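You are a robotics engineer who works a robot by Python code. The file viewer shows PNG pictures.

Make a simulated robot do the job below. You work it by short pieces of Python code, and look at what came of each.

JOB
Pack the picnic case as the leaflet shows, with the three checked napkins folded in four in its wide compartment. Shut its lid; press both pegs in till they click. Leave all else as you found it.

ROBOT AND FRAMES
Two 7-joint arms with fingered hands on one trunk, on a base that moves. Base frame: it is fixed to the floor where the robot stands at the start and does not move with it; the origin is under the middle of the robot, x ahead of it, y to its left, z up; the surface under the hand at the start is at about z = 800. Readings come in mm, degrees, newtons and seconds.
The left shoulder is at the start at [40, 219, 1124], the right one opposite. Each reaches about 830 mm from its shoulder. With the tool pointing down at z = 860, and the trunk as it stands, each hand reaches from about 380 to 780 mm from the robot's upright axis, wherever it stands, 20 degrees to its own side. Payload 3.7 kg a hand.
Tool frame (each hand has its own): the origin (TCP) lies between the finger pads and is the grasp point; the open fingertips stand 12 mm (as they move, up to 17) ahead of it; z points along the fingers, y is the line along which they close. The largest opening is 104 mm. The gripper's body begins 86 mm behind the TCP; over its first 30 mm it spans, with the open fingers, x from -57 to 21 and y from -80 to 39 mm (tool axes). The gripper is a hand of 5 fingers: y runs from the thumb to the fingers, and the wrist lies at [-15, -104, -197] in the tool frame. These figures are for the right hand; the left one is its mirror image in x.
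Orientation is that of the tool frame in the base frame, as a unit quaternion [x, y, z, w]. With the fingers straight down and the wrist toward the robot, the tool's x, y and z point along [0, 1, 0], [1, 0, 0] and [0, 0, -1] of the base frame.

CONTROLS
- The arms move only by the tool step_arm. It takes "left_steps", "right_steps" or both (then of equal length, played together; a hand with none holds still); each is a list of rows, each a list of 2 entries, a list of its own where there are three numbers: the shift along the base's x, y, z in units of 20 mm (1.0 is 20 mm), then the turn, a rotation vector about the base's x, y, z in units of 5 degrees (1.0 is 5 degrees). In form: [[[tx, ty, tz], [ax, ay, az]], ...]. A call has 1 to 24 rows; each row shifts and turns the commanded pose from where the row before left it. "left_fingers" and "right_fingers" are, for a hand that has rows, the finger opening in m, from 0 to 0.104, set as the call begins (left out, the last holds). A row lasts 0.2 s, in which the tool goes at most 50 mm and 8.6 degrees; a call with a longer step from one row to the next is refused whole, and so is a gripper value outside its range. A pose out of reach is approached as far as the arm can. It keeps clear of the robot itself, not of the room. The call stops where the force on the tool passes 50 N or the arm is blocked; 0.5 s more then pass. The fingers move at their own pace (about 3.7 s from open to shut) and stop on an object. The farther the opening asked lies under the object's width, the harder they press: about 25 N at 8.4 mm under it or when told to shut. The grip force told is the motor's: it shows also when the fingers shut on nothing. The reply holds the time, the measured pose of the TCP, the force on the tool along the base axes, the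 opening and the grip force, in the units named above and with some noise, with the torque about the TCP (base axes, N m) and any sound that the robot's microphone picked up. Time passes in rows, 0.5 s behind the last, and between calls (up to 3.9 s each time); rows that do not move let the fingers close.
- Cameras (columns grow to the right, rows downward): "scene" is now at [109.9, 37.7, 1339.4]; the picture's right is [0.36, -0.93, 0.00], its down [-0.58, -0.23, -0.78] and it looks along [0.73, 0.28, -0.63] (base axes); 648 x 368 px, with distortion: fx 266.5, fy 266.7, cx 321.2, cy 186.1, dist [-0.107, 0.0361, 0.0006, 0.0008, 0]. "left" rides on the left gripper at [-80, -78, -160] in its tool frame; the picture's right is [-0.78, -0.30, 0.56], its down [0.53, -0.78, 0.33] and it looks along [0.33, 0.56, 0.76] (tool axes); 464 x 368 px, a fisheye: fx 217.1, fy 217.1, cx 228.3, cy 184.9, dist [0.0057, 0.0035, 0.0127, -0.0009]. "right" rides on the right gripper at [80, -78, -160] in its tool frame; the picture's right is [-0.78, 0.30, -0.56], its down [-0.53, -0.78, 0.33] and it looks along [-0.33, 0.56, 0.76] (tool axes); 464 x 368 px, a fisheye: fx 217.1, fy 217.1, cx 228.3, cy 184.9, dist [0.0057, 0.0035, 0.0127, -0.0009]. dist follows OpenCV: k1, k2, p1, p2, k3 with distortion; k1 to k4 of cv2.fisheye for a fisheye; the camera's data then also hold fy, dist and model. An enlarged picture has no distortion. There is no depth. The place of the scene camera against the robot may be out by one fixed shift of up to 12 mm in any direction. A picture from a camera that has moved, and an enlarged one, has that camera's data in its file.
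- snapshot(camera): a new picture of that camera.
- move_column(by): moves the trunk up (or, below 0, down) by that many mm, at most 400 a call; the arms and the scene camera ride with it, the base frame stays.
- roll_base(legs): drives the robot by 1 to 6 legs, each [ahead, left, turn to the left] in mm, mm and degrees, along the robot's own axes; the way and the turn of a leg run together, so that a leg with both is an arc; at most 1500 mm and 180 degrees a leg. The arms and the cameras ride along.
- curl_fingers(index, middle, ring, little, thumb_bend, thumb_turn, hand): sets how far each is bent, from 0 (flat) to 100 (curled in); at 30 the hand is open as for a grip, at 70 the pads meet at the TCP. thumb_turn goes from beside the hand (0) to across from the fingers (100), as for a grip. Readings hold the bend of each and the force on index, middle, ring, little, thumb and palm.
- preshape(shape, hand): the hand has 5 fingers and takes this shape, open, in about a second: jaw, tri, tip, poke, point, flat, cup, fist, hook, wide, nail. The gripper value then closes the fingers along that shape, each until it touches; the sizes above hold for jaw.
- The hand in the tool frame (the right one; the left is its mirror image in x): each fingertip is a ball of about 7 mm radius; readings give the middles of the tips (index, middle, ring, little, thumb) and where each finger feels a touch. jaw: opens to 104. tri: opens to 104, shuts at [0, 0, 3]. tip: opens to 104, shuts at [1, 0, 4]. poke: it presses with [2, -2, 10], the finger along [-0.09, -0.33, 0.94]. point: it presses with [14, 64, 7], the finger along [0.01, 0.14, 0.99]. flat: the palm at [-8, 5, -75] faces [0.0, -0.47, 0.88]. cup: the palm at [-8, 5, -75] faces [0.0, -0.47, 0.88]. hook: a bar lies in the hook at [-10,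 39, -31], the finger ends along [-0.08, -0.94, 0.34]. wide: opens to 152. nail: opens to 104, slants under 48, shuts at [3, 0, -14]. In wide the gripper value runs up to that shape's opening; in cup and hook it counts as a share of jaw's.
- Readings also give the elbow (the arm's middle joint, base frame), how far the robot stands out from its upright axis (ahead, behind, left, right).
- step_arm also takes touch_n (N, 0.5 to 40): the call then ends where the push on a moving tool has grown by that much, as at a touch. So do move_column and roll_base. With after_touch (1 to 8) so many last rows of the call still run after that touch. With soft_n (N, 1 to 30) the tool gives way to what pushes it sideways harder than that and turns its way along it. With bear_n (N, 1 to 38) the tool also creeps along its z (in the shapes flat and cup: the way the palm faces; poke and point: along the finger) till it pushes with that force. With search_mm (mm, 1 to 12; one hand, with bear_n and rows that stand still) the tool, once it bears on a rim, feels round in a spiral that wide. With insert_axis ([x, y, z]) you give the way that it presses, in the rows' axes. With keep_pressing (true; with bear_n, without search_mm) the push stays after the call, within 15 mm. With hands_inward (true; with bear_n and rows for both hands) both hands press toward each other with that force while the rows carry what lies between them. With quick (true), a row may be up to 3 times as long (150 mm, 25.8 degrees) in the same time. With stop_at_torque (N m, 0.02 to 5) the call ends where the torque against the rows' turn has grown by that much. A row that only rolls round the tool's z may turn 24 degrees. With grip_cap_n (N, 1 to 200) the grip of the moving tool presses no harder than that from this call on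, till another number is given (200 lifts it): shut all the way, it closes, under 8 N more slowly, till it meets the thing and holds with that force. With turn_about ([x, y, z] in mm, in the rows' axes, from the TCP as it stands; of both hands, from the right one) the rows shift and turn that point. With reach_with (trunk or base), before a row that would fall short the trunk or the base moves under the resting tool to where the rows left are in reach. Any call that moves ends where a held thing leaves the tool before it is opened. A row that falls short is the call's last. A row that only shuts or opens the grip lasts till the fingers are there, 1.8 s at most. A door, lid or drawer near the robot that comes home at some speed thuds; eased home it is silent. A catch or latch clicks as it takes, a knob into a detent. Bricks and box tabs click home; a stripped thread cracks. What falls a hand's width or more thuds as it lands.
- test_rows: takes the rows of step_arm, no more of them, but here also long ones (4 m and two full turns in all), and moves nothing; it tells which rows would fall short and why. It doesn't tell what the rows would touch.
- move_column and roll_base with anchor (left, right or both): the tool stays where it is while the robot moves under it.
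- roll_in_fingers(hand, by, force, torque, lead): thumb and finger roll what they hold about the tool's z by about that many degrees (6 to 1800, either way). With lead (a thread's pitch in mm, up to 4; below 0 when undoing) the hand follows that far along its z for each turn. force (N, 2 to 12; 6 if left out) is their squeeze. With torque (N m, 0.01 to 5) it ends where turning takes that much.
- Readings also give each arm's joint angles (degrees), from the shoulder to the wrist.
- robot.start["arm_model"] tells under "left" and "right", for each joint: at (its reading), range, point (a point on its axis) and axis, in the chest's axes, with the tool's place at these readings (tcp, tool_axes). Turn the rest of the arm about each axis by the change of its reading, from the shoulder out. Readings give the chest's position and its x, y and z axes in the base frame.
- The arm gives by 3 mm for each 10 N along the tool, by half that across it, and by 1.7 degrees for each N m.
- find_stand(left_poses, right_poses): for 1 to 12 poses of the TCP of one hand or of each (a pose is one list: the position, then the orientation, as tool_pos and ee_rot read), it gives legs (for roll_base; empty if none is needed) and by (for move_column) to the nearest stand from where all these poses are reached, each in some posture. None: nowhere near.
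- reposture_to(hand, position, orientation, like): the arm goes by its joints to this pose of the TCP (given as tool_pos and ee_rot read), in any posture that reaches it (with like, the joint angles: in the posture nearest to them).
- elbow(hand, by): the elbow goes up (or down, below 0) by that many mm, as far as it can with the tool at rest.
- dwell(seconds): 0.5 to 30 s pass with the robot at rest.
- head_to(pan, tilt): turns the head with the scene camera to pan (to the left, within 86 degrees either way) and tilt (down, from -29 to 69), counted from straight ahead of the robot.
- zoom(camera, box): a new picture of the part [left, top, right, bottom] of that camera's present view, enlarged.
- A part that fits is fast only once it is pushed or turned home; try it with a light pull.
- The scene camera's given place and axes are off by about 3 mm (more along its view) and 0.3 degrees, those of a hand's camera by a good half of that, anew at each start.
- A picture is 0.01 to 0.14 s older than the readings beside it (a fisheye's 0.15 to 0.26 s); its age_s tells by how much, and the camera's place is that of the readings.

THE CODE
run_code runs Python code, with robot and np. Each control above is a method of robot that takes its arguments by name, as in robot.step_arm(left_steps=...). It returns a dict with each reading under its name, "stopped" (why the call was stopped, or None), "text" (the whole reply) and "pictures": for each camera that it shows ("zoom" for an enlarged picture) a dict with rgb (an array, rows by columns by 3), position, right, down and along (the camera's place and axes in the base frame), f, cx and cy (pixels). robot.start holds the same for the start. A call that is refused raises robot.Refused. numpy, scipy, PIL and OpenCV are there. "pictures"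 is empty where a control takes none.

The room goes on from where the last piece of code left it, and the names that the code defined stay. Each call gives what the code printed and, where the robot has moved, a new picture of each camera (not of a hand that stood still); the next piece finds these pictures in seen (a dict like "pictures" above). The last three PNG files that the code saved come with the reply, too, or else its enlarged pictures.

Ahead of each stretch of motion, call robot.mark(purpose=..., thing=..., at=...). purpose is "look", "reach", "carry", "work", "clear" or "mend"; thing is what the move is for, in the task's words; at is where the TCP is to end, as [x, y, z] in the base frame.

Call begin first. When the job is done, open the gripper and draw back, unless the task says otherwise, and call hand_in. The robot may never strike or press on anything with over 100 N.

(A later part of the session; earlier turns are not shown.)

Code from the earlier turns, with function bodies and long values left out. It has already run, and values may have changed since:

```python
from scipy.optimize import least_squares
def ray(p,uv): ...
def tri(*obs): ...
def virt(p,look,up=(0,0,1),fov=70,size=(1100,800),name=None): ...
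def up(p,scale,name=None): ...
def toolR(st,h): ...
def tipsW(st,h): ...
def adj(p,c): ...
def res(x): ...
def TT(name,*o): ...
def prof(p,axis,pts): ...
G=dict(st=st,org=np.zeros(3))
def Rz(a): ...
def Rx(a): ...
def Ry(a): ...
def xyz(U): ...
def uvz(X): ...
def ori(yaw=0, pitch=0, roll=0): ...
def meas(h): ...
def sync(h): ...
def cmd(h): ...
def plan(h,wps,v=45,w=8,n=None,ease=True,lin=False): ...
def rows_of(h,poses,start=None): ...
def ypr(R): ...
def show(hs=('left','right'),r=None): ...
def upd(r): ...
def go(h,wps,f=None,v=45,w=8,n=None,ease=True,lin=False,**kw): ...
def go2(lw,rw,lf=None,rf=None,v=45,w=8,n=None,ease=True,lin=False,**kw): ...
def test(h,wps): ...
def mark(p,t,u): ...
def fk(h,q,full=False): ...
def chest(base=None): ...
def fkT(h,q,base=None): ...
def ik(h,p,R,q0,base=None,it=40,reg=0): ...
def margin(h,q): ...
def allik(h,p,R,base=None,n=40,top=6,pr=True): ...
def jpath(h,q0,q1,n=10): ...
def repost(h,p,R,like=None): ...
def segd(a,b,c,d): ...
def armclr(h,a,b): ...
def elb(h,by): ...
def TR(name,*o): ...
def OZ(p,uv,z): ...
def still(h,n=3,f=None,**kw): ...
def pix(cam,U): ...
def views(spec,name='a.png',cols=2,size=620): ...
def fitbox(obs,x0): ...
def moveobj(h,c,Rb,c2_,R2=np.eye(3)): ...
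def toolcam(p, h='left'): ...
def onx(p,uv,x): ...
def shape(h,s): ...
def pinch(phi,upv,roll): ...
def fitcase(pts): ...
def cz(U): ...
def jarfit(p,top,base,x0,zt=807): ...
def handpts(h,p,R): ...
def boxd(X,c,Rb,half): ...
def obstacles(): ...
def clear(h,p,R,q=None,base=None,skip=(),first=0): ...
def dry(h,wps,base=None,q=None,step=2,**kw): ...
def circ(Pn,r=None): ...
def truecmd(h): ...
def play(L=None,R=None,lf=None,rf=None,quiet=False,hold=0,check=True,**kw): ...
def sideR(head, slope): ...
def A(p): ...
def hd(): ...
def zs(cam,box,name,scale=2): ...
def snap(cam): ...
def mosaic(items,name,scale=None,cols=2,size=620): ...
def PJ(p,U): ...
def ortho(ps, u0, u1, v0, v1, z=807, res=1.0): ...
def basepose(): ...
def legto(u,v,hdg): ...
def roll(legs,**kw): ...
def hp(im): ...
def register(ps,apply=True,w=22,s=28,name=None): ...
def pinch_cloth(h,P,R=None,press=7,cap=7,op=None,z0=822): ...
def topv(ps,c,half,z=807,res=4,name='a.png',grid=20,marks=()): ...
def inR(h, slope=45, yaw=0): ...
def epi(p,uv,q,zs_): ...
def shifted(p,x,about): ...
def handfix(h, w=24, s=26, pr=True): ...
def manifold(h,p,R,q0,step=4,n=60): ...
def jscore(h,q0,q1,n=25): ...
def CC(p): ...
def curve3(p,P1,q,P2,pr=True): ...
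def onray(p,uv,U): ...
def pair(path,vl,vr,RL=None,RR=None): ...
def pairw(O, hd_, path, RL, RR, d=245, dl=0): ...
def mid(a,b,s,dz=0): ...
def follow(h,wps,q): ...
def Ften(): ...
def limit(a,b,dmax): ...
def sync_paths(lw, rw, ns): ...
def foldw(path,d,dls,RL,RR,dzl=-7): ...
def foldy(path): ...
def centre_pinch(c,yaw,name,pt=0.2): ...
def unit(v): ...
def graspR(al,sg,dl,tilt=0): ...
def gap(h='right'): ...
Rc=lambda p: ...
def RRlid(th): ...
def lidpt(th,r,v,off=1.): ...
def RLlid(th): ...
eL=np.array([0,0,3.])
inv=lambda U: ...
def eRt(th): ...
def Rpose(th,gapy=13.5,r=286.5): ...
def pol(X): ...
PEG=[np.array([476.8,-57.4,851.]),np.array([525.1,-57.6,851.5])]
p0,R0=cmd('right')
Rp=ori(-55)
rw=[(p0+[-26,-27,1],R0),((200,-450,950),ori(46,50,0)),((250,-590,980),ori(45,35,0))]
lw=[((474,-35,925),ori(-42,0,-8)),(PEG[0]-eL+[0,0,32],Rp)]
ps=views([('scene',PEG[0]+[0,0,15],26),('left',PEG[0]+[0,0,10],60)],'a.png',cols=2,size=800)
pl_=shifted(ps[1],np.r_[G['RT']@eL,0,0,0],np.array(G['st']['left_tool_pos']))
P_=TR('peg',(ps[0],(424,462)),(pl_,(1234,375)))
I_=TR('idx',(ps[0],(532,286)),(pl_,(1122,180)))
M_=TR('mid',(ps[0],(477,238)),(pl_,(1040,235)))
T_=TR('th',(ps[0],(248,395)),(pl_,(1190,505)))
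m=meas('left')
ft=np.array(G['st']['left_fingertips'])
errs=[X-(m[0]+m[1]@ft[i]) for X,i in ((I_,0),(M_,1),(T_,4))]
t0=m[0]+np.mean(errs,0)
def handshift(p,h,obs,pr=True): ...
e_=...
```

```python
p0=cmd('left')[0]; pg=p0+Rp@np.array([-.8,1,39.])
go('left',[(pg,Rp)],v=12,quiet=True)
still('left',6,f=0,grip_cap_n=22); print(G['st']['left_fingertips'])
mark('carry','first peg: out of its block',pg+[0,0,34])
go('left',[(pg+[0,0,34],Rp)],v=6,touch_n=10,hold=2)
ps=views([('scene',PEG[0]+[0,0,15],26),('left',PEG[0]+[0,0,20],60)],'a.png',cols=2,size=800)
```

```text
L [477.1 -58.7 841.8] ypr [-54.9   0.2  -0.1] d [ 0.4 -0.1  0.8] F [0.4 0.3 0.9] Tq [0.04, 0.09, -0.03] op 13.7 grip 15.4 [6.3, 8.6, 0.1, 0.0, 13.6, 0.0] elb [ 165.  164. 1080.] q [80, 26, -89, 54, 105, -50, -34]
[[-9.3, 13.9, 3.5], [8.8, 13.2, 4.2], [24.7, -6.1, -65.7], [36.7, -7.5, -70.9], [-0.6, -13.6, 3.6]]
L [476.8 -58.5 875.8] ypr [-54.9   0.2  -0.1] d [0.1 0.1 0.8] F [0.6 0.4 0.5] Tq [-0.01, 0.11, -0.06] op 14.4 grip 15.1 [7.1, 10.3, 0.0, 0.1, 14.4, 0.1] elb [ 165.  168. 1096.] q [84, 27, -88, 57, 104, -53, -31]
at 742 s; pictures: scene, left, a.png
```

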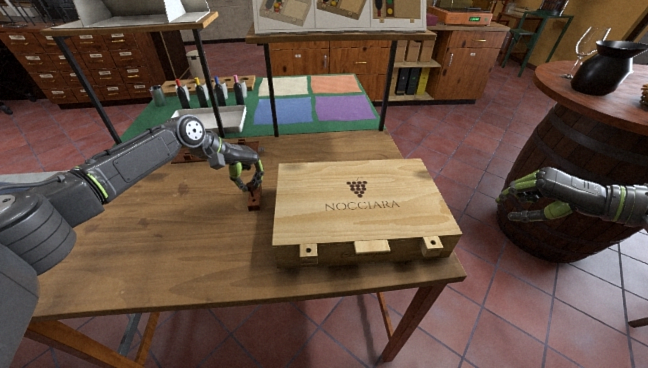

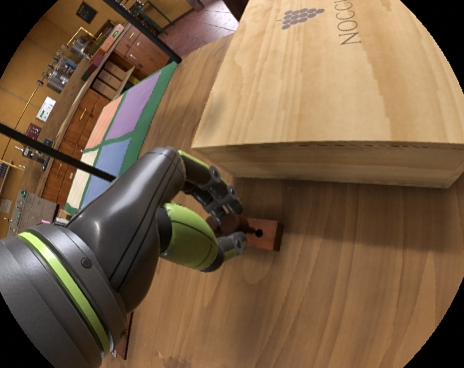

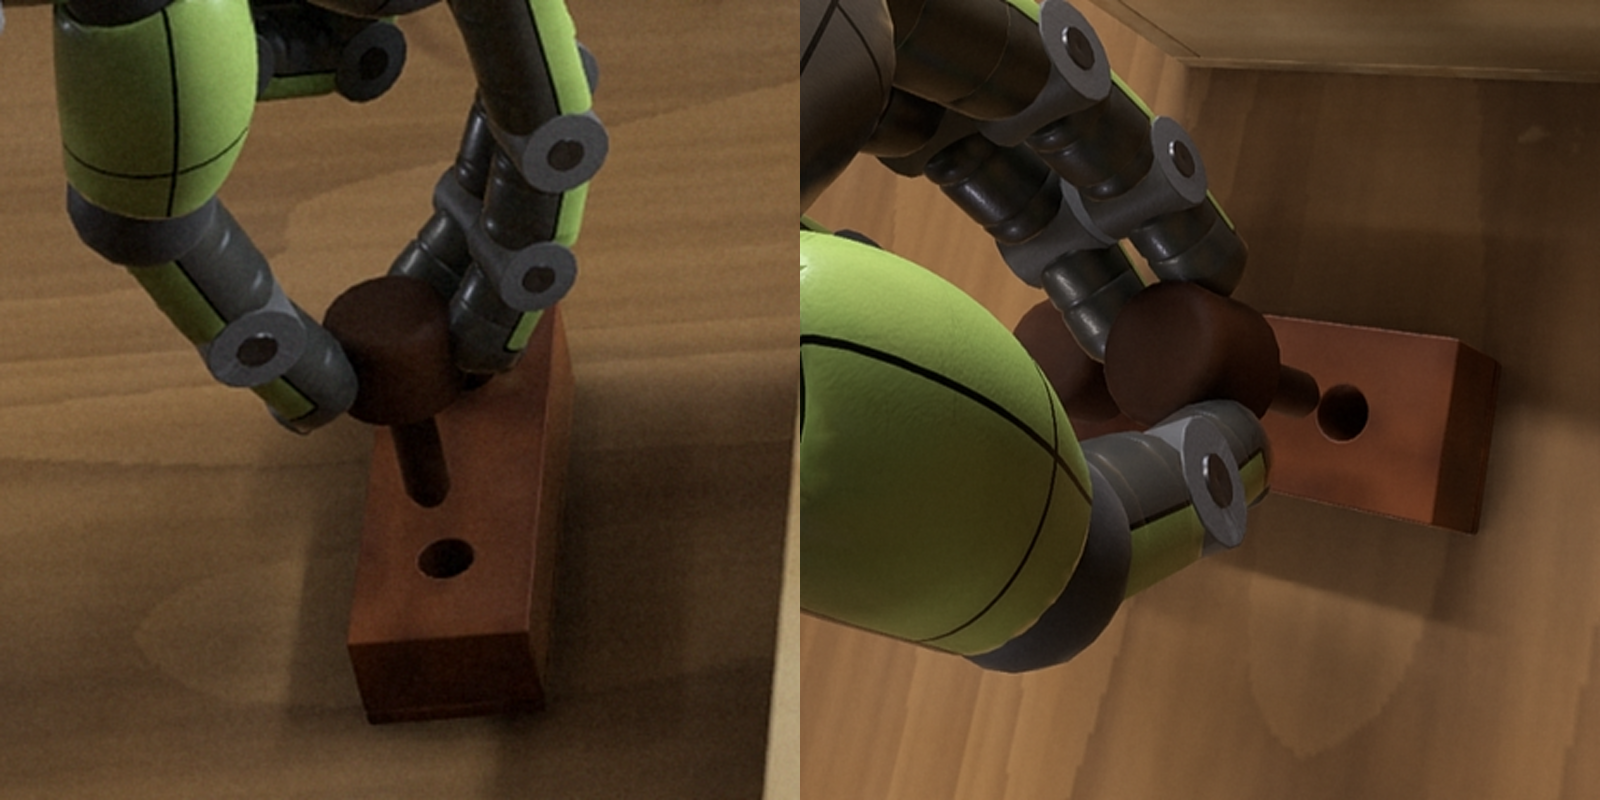

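```python
HR_=cz((240.5,-452.3,895)); HL_=cz((240.2,-197.9,895)); print(HR_,HL_)
Ri=ori(-70); eL=np.array([-.5,1.5,5.])
tg=HR_+[0,0,37+11]-eL
wp=[((470,-70,945),ori(-55)),((400,-200,975),ori(-60)),((270,-410,968),ori(-68)),(tg,Ri)]
test('left',wp)
mark('carry','first peg: to the right-hand hole',tg)
go('left',wp,v=30,hold=3)
ps=views([('scene',HR_+[0,0,15],24),('left',HR_+[0,0,20],50),('right',HR_+[0,0,18],36)],'a.png',cols=3,size=640)
```

```text
[ 241.8 -446.5  895. ] [ 253.5 -192.3  895. ]
left every row is in reach
left fingertips at the last pose, as now bent (base frame): [[396.0, -339.0, 936.0], [410.0, -327.0, 935.0], [410.0, -304.0, 1005.0], [419.0, -295.0, 1009.0], [384.0, -312.0, 936.0]]
L [ 242.7 -448.1  938.7] ypr [-70.    0.   -0.3] d [ 0.4 -0.2  0.7] F [0.3 0.3 0.5] Tq [0.01, 0.06, -0.02] op 14.4 grip 15.6 [7.1, 10.4, 0.0, 0.0, 14.3, 0.0] elb [ 176.  -51. 1146.] q [94, -14, -92, 71, 83, -52, 19]
at 746 s; pictures: scene, left, a.png
```

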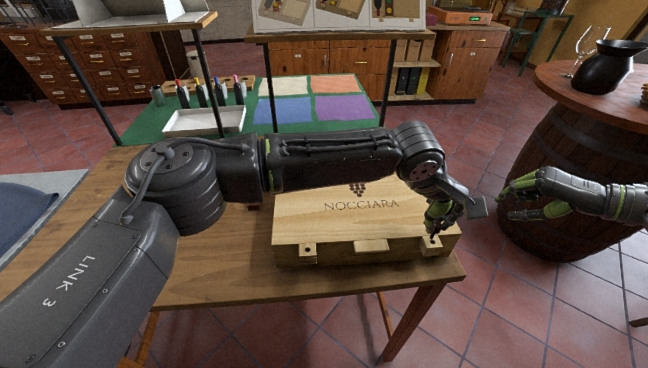

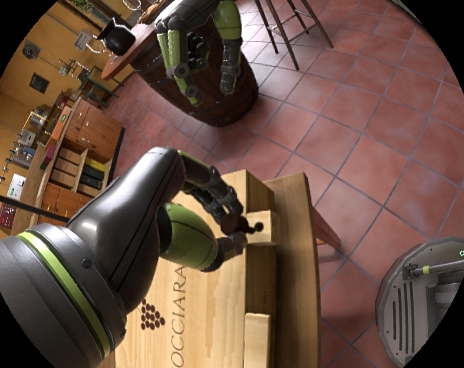

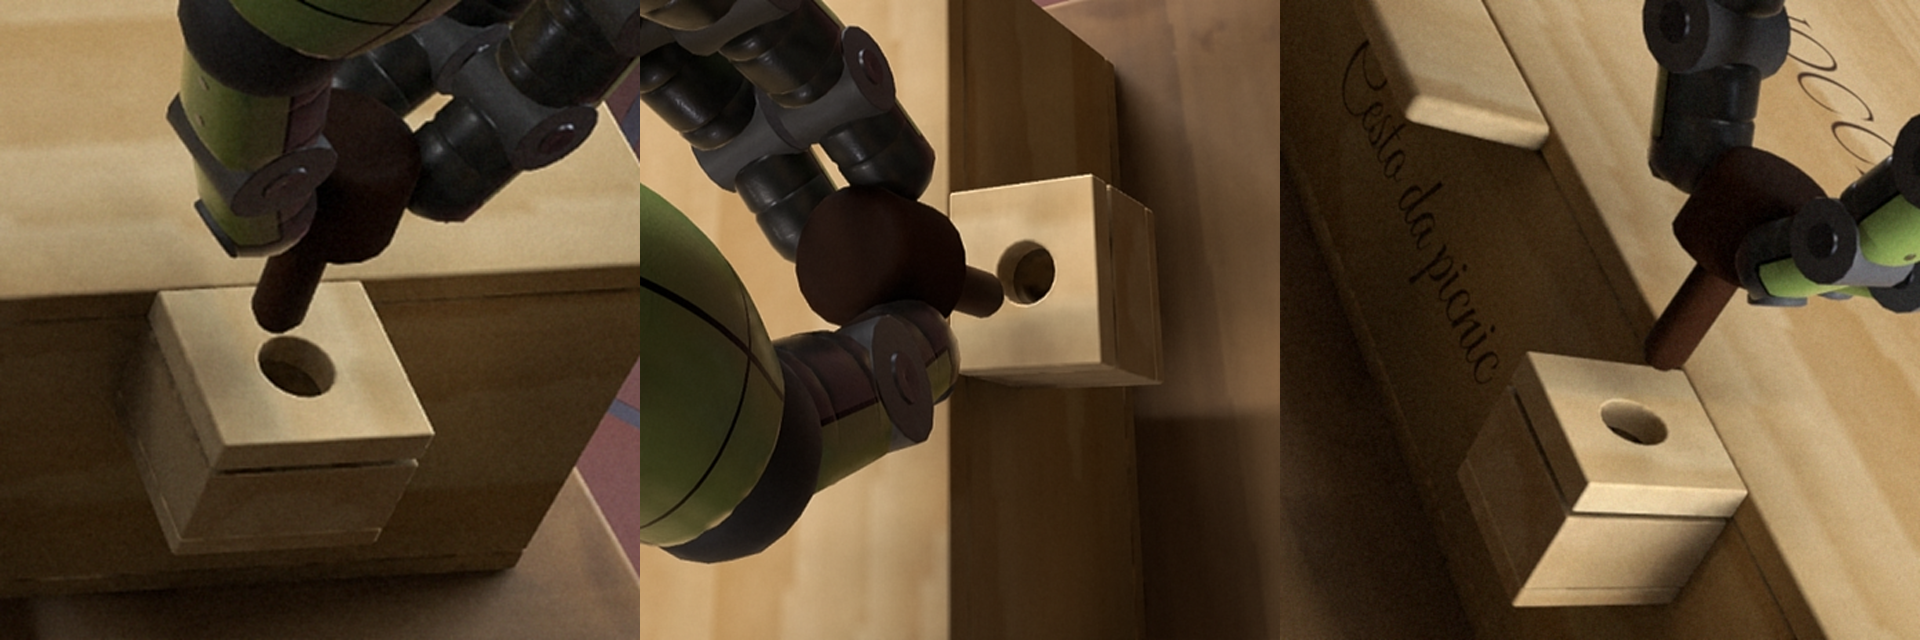

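```python
def tie(p,h,X,uv,e0):
    # shift this hand's camera across its ray so that it sees X at uv
    ab=np.array(G['st'][h+'_tool_pos']); e=np.array(e0,float)
    for _ in range(3): q=shifted(p,np.r_[G['RT']@e,0,0,0],ab); e=e+(X-onray(q,uv,X))
    return shifted(p,np.r_[G['RT']@e,0,0,0],ab),e
Hh=OZ(ps[0],(297,366),895); print(Hh)
pl_,e1=tie(ps[1],'left',Hh,(1027,272),eL); pr_,e2=tie(ps[2],'right',Hh,(1633,422),(-1,2,-6)); print(e1,e2)
tip=TR('tip',(ps[0],(277,313)),(pl_,(986,296)),(pr_,(1664,353)))
print('offset',(Hh-tip).round(1))
def planeN(p,a,b):
    q=CC(p); n=np.cross(ray(q,a),ray(q,b)); return G['RT'].T@n/np.linalg.norm(n)
Ns=np.array([planeN(ps[0],(277,313),(297,258)),planeN(pl_,(986,296),(855,262)),planeN(pr_,(1664,353),(1716,275))])
ax=np.linalg.svd(Ns)[2][-1]; ax*=np.sign(ax[2]); print('axis',np.degrees(ax[:2]).round(1),(Ns@ax).round(3))
m=meas('left'); print('tip in tool',((tip-m[0]-e1)@m[1]).round(1))
```

```text
[ 242.2 -448.9  895. ]
[2.9 5.8 5.5] [-2.7  6.2 -2.8]
tip [ 244.5 -442.9  907.1] [0.4 0.2 0.2]
offset [ -2.3  -6.  -12.1]
axis [2.5 1.8] [-0.  0. -0.]
tip in tool [-1.1  0.1 37.1]
at 746 s; pictures: none, as the robot has not moved
```

```python
p0,R0=cmd('left'); Rf=Rx(1.2)@Ry(-1.7)@R0; tt=np.array([-1.1,.1,37.1])
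base_=p0+R0@tt+(Hh-tip)-Rf@tt   # TCP with the tip level with the tab's top
mark('work','first peg: press it in till it clicks',base_-[0,0,25])
go('left',[(base_+[0,0,4],Rf)],v=5,quiet=True)
r=go('left',[(base_-[0,0,26],Rf)],v=2.5,ease=False,touch_n=4,check=False)
print('depth',(base_-meas('left')[0]).round(1), [l for l in r['text'].split('\n') if 'sound' in l.lower() or 'click' in l.lower()])
ps=views([('scene',HR_+[0,0,10],24),('left',HR_+[0,0,10],50),('right',HR_+[0,0,10],36)],'a.png',cols=3,size=640)
```

```text
>> stopped in row 9 (left hand): the force on the tool changed by as much as was asked; the commanded pose now lies on the row's line, as far along as the tool got | stopped in row 9 (left hand): the force on the tool changed by as much as was asked; the commanded pose now lies on the row's line, as far along as the tool got
L [ 240.3 -455.   913.1] ypr [-69.9  -0.6   1.9] d [0. 0. 0.] F [ 1.7 -0.3 -1.2] Tq [0.01, -0.05, 0.02] op 13.1 grip 21.9 [10.8, 17.8, 0.0, 0.0, 20.5, 0.0] elb [ 173.  -61. 1124.] q [89, -16, -92, 70, 76, -54, 21]
depth [-1.4  0.3 12.8] []
at 750 s; pictures: scene, left, a.png
```

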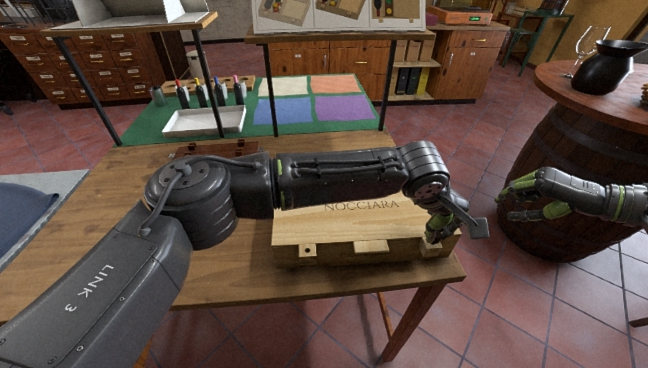

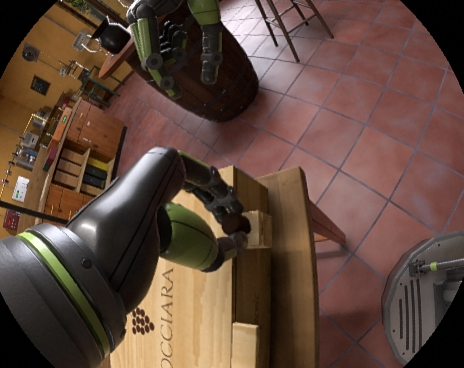

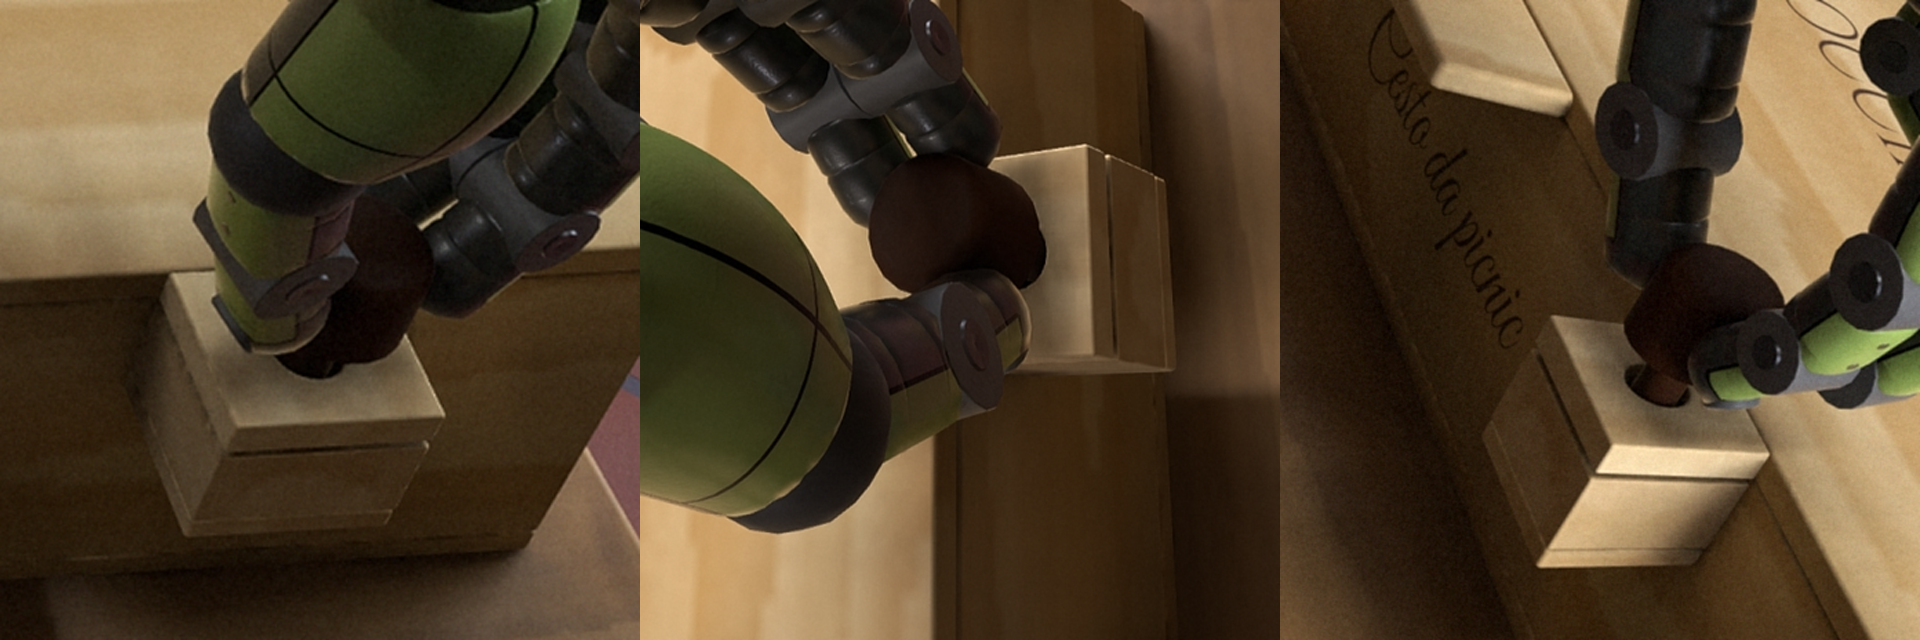

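```python
r=still('left',10,bear_n=20)
print('depth',(base_-meas('left')[0]).round(1)); print(r['text'][:700]); print(G['st']['left_fingertips'])
ps=views([('scene',HR_+[0,0,10],24),('left',HR_+[0,0,10],50),('right',HR_+[0,0,10],36)],'a.png',cols=3,size=640)
```

```text
>> None | heard: snap
L [ 239.3 -455.5  901.3] ypr [-70.1   0.    2.1] d [0. 0. 0.] F [ 0.8  2.4 20.6] Tq [0.06, 0.09, -0.04] op 13.9 grip 21.5 [11.0, 14.7, 0.1, 0.0, 25.0, 0.1] elb [ 173.  -62. 1115.] q [88, -16, -93, 70, 74, -52, 21]
depth [-0.3  0.8 24.6]
time: 751.8
left_tool_pos: [394.2, -332.0, 901.3]
left_ee_rot: [0.935, 0.355, 0.017, -0.006]
left_force: [-0.1, 2.5, 20.6]
left_mean force: [1.32, 1.09, 12.65]
left_wrist_torque: [0.02, 0.1, -0.04]
left_opening: 13.9
left_finger_force: 21.5
left_shape: tri
left_bend: [67.0, 66.0, 100.0, 100.0, 64.0, 100.0]
left_finger forces: [11.0, 14.7, 0.1, 0.0, 25.0, 0.1]
left_fingertips: [[-8.0, 12.4, 2.1], [7.5, 11.0, 3.1], [25.7, -4.0, -65.4], [37.0, -5.4, -70.3], [0.7, -15.6, 3.2]]
left_touch: [[-7.3, 8.0, 3.3], [4.6, 9.3, 5.9], -, -, [0.0, -11.3, 2.9]]
left_joint angles: [87.5, -15.6, -92.9, 70.1, 74.1, -52.2, 20.9]
left_elbow: [187.0, 9.1, 1115.0]
right_tool_pos: [452.4, -454.6, 980.7]
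right_ee_rot
[[-8.0, 12.4, 2.1], [7.5, 11.0, 3.1], [25.7, -4.0, -65.4], [37.0, -5.4, -70.3], [0.7, -15.6, 3.2]]
at 752 s; pictures: scene, left, a.png
```

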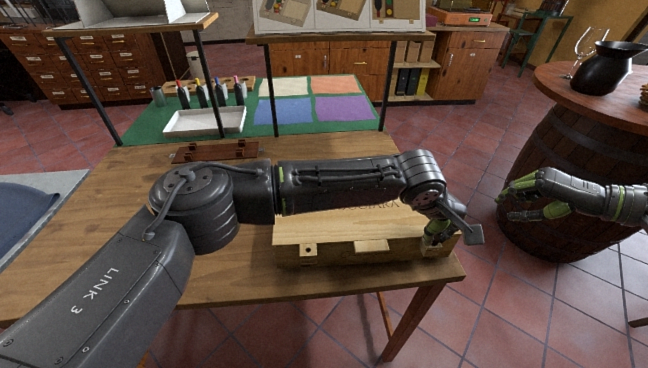

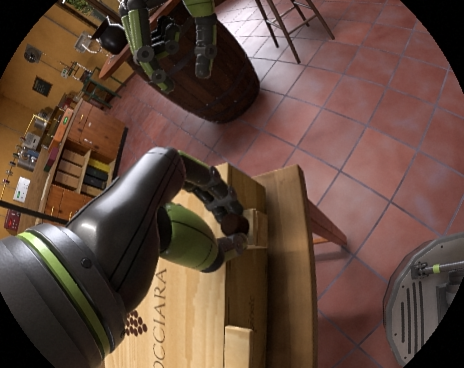

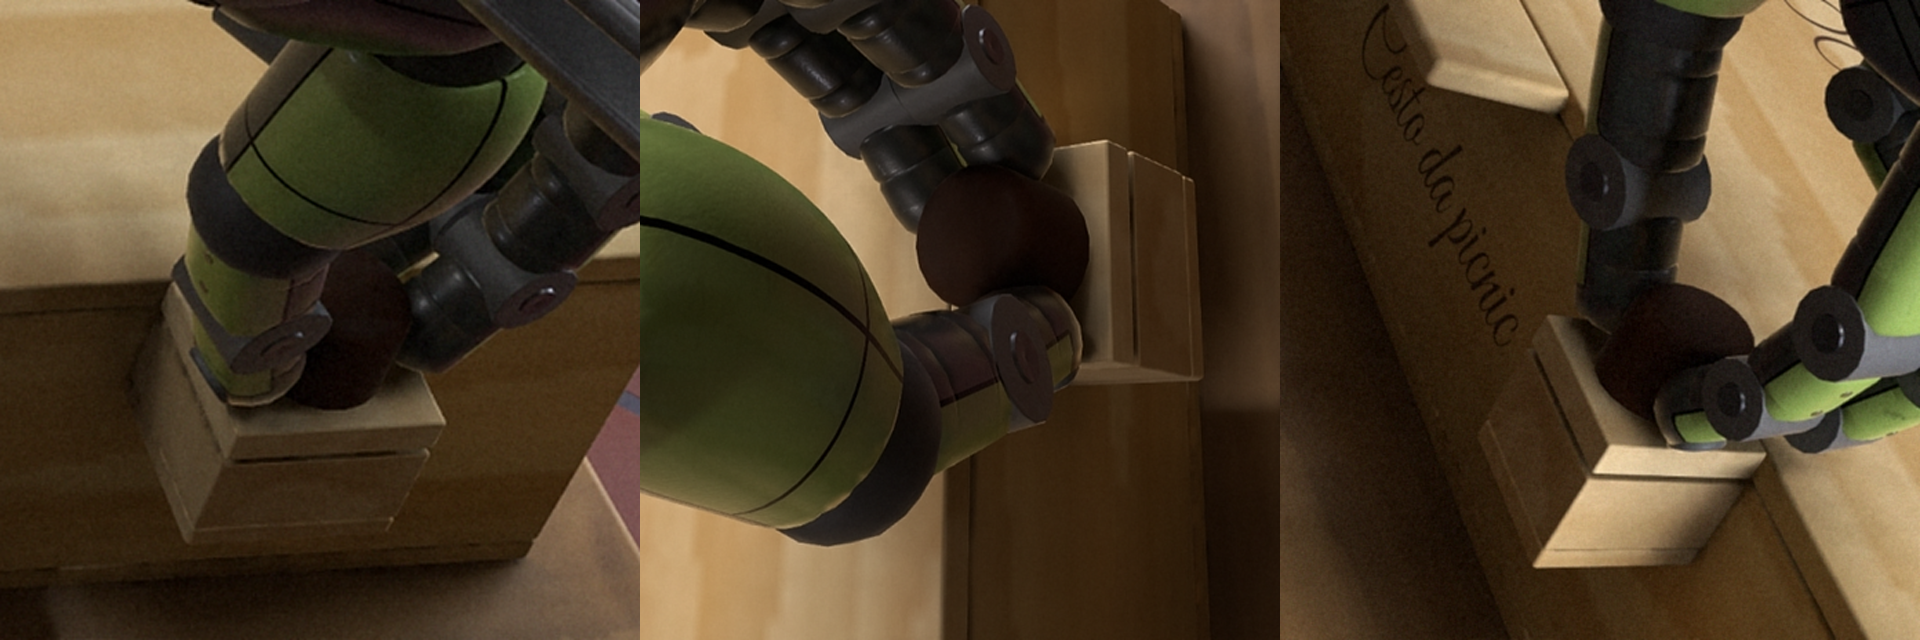

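```python
mark('work','first peg: check it with a light pull',cmd('left')[0])
z0=meas('left')[0][2]
go('left',[(cmd('left')[0]+[0,0,6.5],cmd('left')[1])],n=4,ease=False,hold=3,check=False)
print(meas('left')[0][2]-z0)
```

```text
L [ 239.3 -455.5  901.7] ypr [-70.1  -0.2   1.9] d [ 0.   0.  -6.1] F [ 0.2  0.9 10.1] Tq [0.06, 0.07, -0.04] op 13.5 grip 21.8 [11.1, 13.0, 0.1, 0.0, 22.1, 0.1] elb [ 173.  -62. 1115.] q [88, -16, -93, 70, 74, -53, 21]
0.40000000000009095
at 753 s; pictures: scene
```

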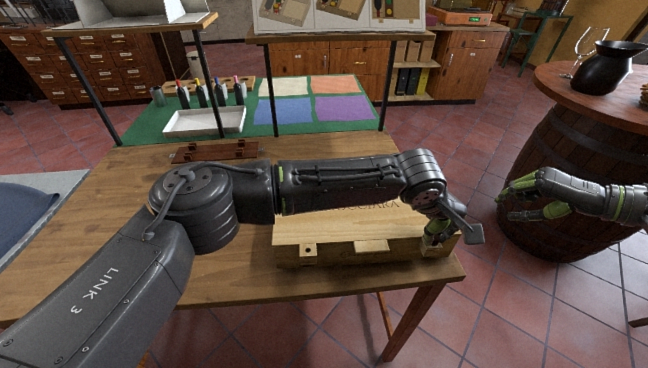

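```python
go('left',[(cmd('left')[0]+[0,0,9],cmd('left')[1])],n=5,ease=False,hold=3,check=False)
print(meas('left')[0][2]-z0)
```

```text
L [ 239.9 -454.1  903.5] ypr [-70.1  -0.5   1.9] d [  0.6   1.4 -13.3] F [-1.7 -0.2 -6.1] Tq [0.04, 0.06, -0.06] op 11.9 grip 21.7 [11.2, 8.7, 0.1, 0.0, 17.7, 0.0] elb [ 173.  -60. 1116.] q [88, -15, -92, 71, 74, -53, 21]
2.2000000000000455
at 755 s; pictures: scene
```

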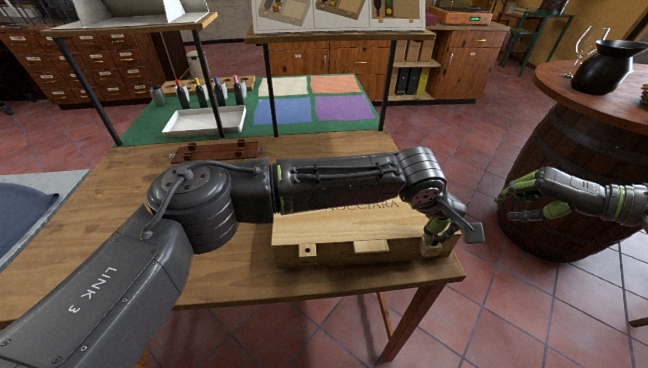

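```python
mark('clear','first peg: let go',cmd('left')[0]+[0,0,40])
go('left',[(cmd('left')[0]-[0,0,3.5],cmd('left')[1])],n=2,ease=False,check=False,quiet=True)
still('left',4,f=36); sync('left')
Rp=ori(-25); p0=cmd('left')[0]
wp=[(p0+[2,4,35],cmd('left')[1]),((300,-370,965),ori(-62)),((470,-130,960),ori(-35)),((520,-64,915),Rp),(PEG[1]-eL+[0,0,30],Rp)]
dry('left',wp,step=3,first=1)
mark('reach','second peg',PEG[1]-[0,0,9])
go('left',wp,v=32,hold=2)
ps=views([('scene',HR_+[0,0,5],24),('right',HR_+[0,0,5],30),('scene',PEG[1]+[0,0,10],26),('left',PEG[1]+[0,0,10],60)],'a.png',cols=2,size=760)
```

```text
L [ 239.9 -454.   902.1] ypr [-69.9  -0.5   2. ] d [  0.7   1.5 -11.2] F [0.4 0.1 0.4] Tq [0.02, 0.06, -0.02] op 37.4 grip 0.1 [0.0, 0.1, 0.0, 0.0, 0.1, 0.0] elb [ 173.  -61. 1115.] q [88, -15, -92, 70, 74, -53, 21]
[ 241. -453.  922.] e 0 m 8 {'case': (28, 1)}
[ 308. -359.  965.] e 0 m 24 {}
[ 385. -249.  964.] e 0 m 37 {}
[ 462. -140.  961.] e 0 m 45 {}
[524. -60. 892.] e 0 m 44 {'case': (49, 1), 'pegs': (35, 2)}
[526. -59. 876.] e 0 m 44 {'case': (50, 1), 'pegs': (19, 2)}
L [525.6 -59.3 877. ] ypr [-25.4  -0.1  -0.1] d [-0.  -0.2  0.5] F [0.3 0.2 0.5] Tq [-0.0, 0.08, -0.02] op 37.4 grip 0.0 [0.1, 0.0, 0.0, 0.0, 0.0, 0.0] elb [ 177.  136. 1096.] q [83, 21, -87, 52, 80, -50, 8]
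at 762 s; pictures: scene, left, a.png
```

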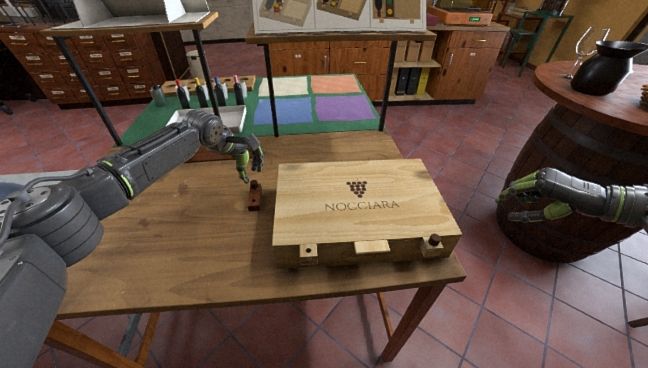

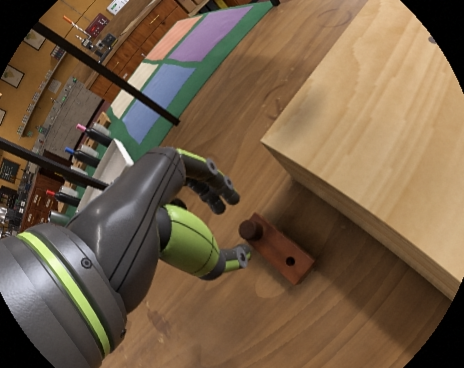

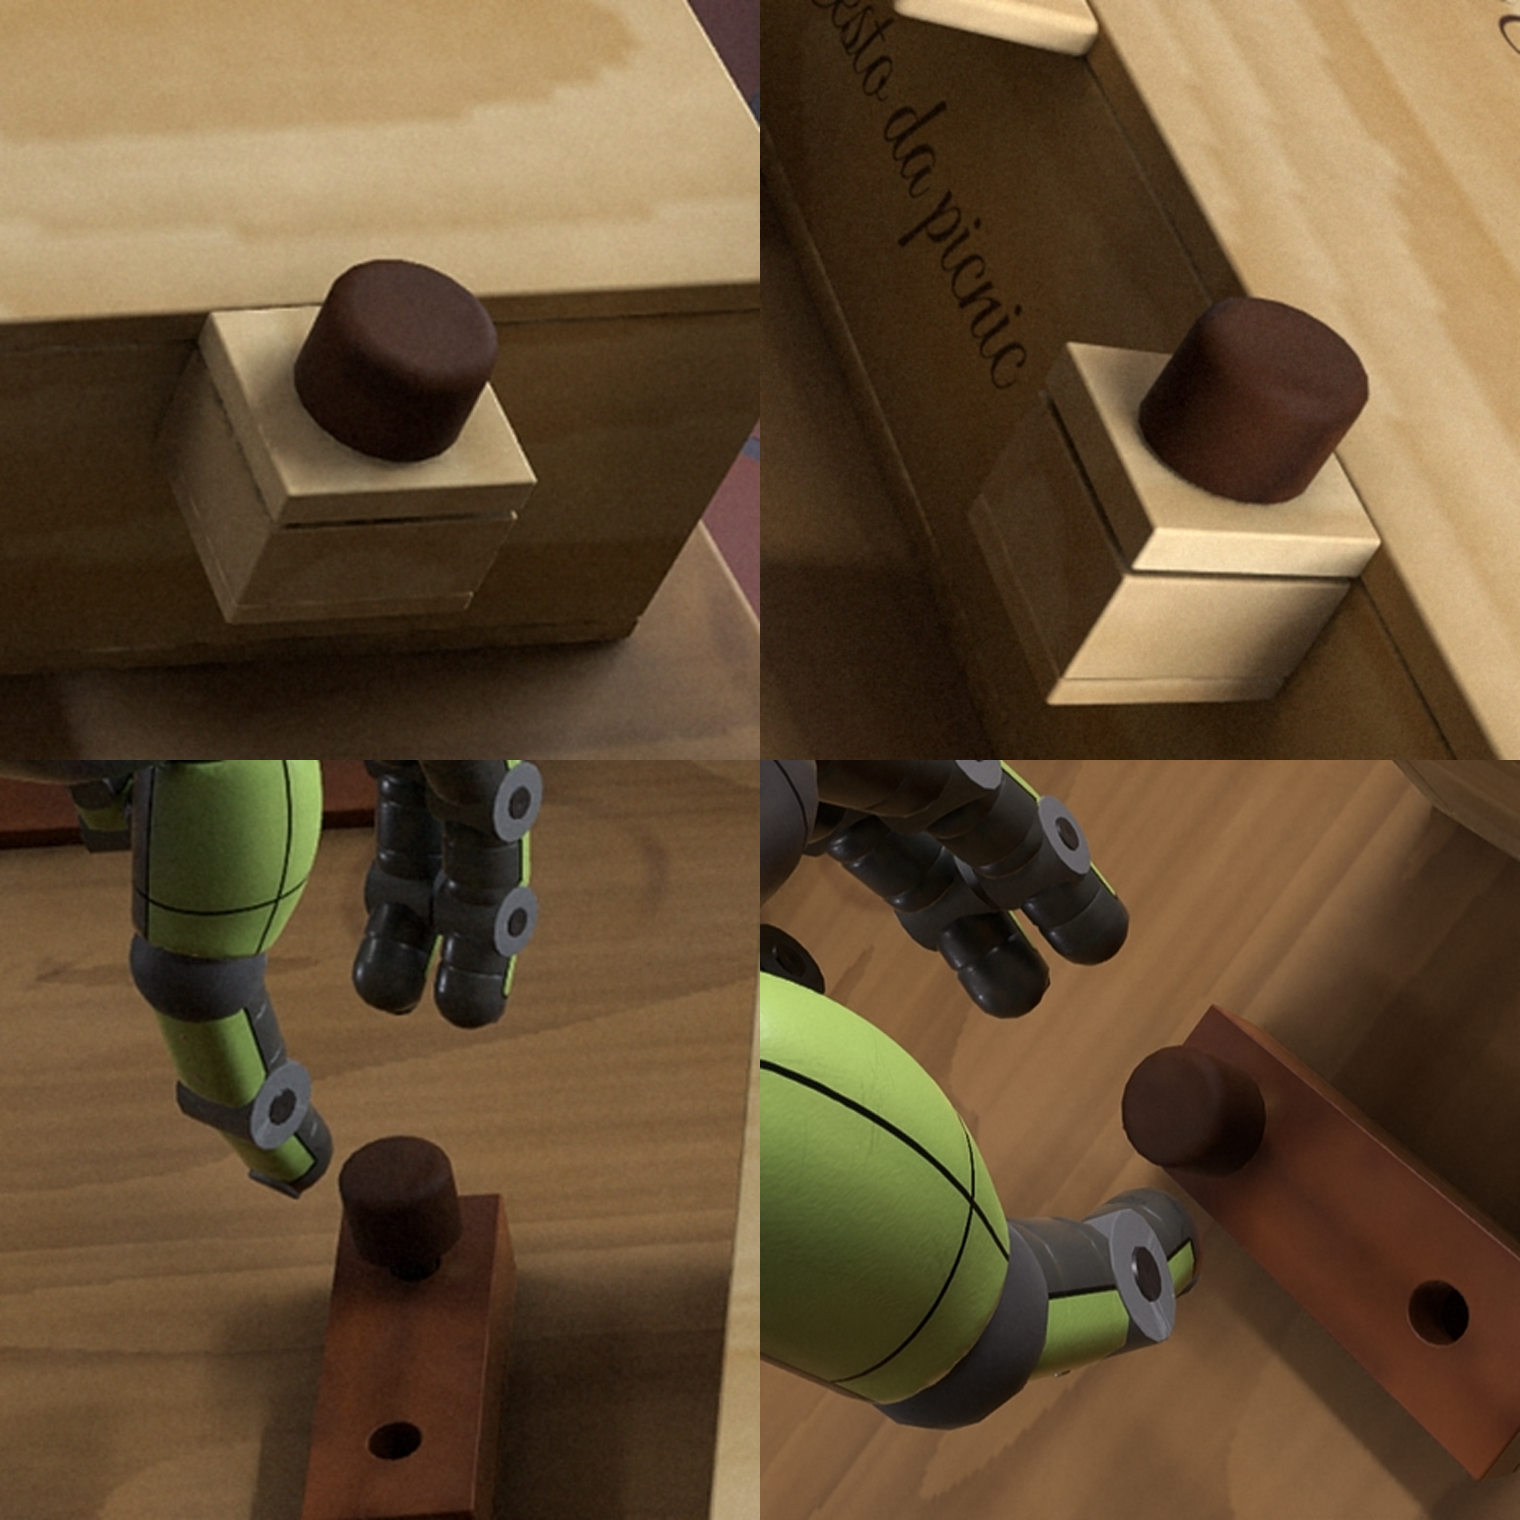

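```python
e_=handshift(ps[3],'left',[((456.8,-41.8,827.4),(1478,1478)),((544.2,-72.5,827.5),(1213,1005)),((476.8,-57.4,827.2),(1438,1312)),(PEG[1],(1175,1107))])
m=meas('left'); d=(PEG[1]-m[0]-e_)@m[1]; print('peg in tool',d.round(1))
assert np.abs(d[:2]).max()<6 and 24<d[2]<38
p0=cmd('left')[0]; pg=p0+Rp@(d+[0,-.3,4.])
go('left',[(pg,Rp)],v=12,quiet=True)
still('left',6,f=0,grip_cap_n=22); print(G['st']['left_fingertips'])
mark('carry','second peg: out of its block',pg+[0,0,30])
go('left',[(pg+[0,0,30],Rp)],v=6,touch_n=10,hold=1)
ps=views([('scene',PEG[1]+[0,0,15],26),('left',PEG[1]+[0,0,20],60)],'a.png',cols=2,size=700)
```

```text
shift [-2.   1.7  5.6] res px [ 1.4  1.7 -0.2  3.4 -0.9 -3.1 -0.4 -1.6]
peg in tool [ 0.7  1.5 31.1]
L [526.2 -59.  841.7] ypr [-25.4  -0.1  -0.2] d [-0.7 -0.   0.3] F [0.4 0.3 0.7] Tq [-0.0, 0.1, -0.02] op 13.3 grip 21.7 [9.2, 10.1, 0.0, 0.0, 20.0, 0.1] elb [ 176.  130. 1077.] q [80, 20, -87, 49, 79, -46, 6]
[[-10.8, 14.6, 3.9], [9.0, 13.9, 4.1], [25.3, -5.7, -64.5], [35.9, -7.2, -68.5], [0.1, -12.9, 1.3]]
L [526.7 -59.1 871.8] ypr [-25.4  -0.1  -0.2] d [-0.2 -0.1  0.4] F [0.4 0.  0.4] Tq [0.03, 0.08, -0.03] op 13.3 grip 22.1 [9.3, 10.2, 0.0, 0.0, 20.0, 0.1] elb [ 176.  134. 1091.] q [82, 20, -86, 51, 79, -50, 7]
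at 768 s; pictures: scene, left, a.png
```

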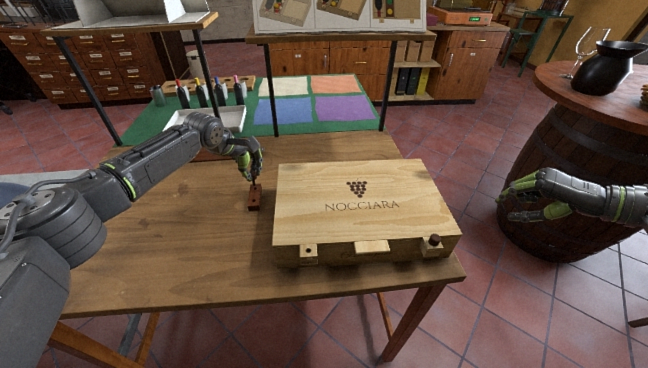

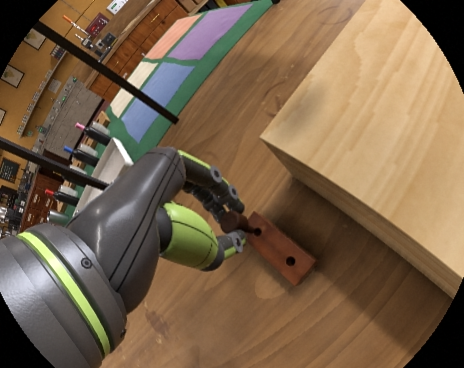

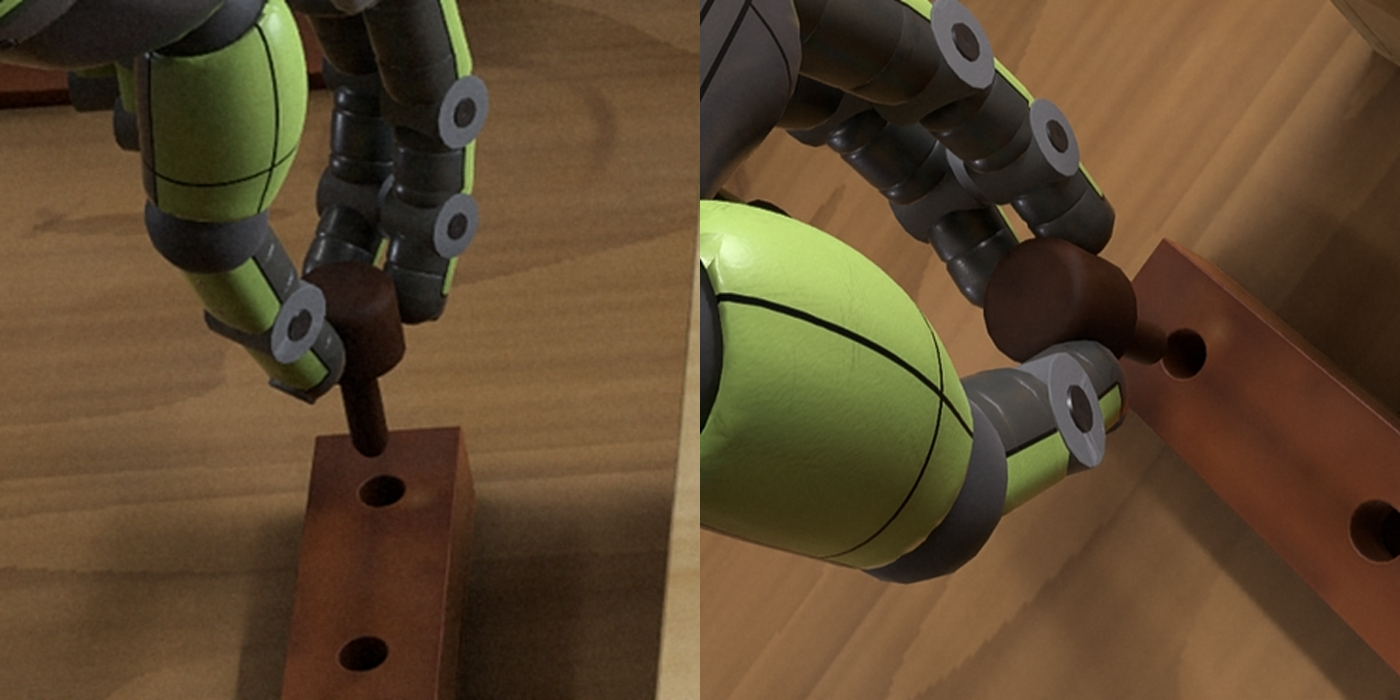

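```python
Ri=ori(-50); eL=np.array([1,3.5,5.5])
s_=zs('scene',[285,230,335,280],None); Hs=OZ(s_,PJ(s_,HL_),895)
tg=HL_+[0,-1.5,37+11]-eL
wp=[((505,-66,935),ori(-27)),((400,-125,968),ori(-38)),((285,-183,962),ori(-48)),(tg,Ri)]
test('left',wp)
mark('carry','second peg: to the left-hand hole',tg)
go('left',wp,v=28,hold=3)
ps=views([('scene',HL_+[0,0,15],24),('left',HL_+[0,0,20],50),('right',HL_+[0,0,18],22)],'a.png',cols=3,size=640)
```

```text
left every row is in reach
left fingertips at the last pose, as now bent (base frame): [[318.0, -102.0, 934.0], [327.0, -86.0, 934.0], [318.0, -62.0, 1003.0], [324.0, -52.0, 1008.0], [299.0, -81.0, 936.0]]
L [ 251.5 -198.   938.2] ypr [-50.2  -0.1   0.1] d [-1.  -0.7  0.7] F [0.6 0.3 1. ] Tq [0.04, 0.12, -0.03] op 13.1 grip 21.7 [9.3, 9.9, 0.1, 0.0, 19.6, 0.1] elb [ 160.  185. 1135.] q [92, 30, -90, 116, 67, -62, 43]
at 772 s; pictures: scene, left, a.png
```

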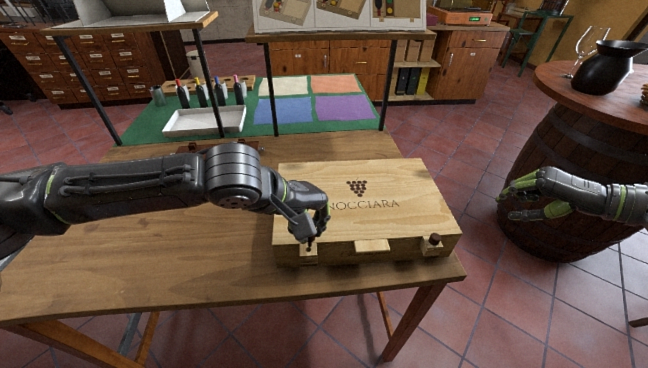

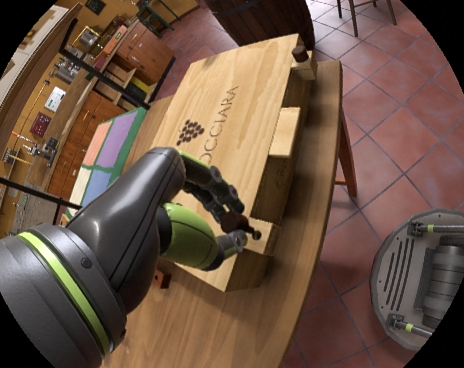

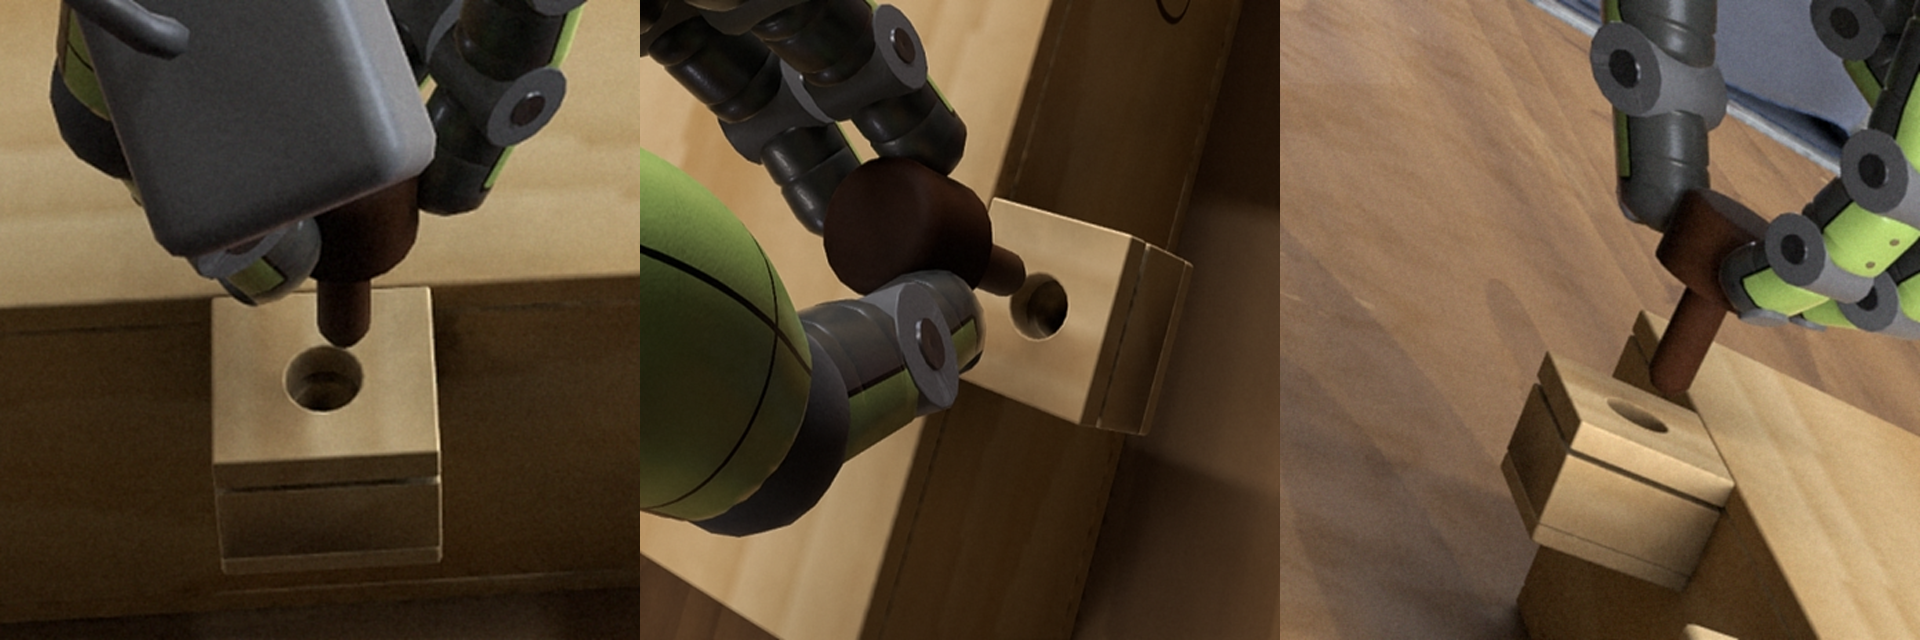

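```python
Hh=OZ(ps[0],(323,378),895); print(Hh)
pl_,e1=tie(ps[1],'left',Hh,(1038,306),eL); pr_,e2=tie(ps[2],'right',Hh,(1638,414),(-2,4,-4)); print(e1,e2)
tip=TR('tip',(ps[0],(343,328)),(pl_,(1009,274)),(pr_,(1669,386)))
print('offset',(Hh-tip).round(1))
Ns=np.array([planeN(ps[0],(343,328),(344,285)),planeN(pl_,(1009,274),(880,226)),planeN(pr_,(1669,386),(1706,298))])
ax=np.linalg.svd(Ns)[2][-1]; ax*=np.sign(ax[2]); lean=np.degrees(ax[:2]); print('axis',lean.round(1),(Ns@ax).round(3))
m=meas('left'); tt=(tip-m[0]-e1)@m[1]; print('tip in tool',tt.round(1))
assert np.abs((Hh-tip)[:2]).max()<6 and -16<(Hh-tip)[2]<-6 and np.abs(lean).max()<5
p0,R0=cmd('left'); Rf=Rx(.6*lean[1])@Ry(-.6*lean[0])@R0
base_=p0+R0@tt+(Hh-tip)-Rf@tt
mark('work','second peg: press it in till it clicks',base_-[0,0,25])
go('left',[(base_+[0,0,4],Rf)],v=5,quiet=True)
r=go('left',[(base_-[0,0,26],Rf)],v=2.5,ease=False,touch_n=4,check=False)
print('depth',(base_-meas('left')[0]).round(1))
ps=views([('scene',HL_+[0,0,10],24),('left',HL_+[0,0,10],50),('right',HL_+[0,0,10],22)],'a.png',cols=3,size=640)
```

```text
[ 254.  -192.5  895. ]
[2.6 2.6 6.4] [-2.7  3.6 -5.8]
tip [ 255.5 -196.1  905.3] [0.3 0.2 0.1]
offset [ -1.5   3.6 -10.3]
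axis [-1.9 -1.3] [-0.  0. -0.]
tip in tool [ 0.6  1.5 39.3]
>> stopped in row 12 (left hand): the force on the tool changed by as much as was asked; the commanded pose now lies on the row's line, as far along as the tool got | stopped in row 12 (left hand): the force on the tool changed by as much as was asked; the commanded pose now lies on the row's line, as far along as the tool got
L [ 251.6 -193.6  908.4] ypr [-50.2  -0.2  -1.2] d [0. 0. 0.] F [-0.1 -0.4  0.3] Tq [-0.02, 0.07, -0.03] op 13.1 grip 22.1 [12.4, 12.2, 0.1, 0.0, 19.7, 0.0] elb [ 156.  191. 1114.] q [88, 31, -91, 116, 64, -59, 43]
depth [ 0.2  0.5 18.8]
at 775 s; pictures: scene, left, a.png
```

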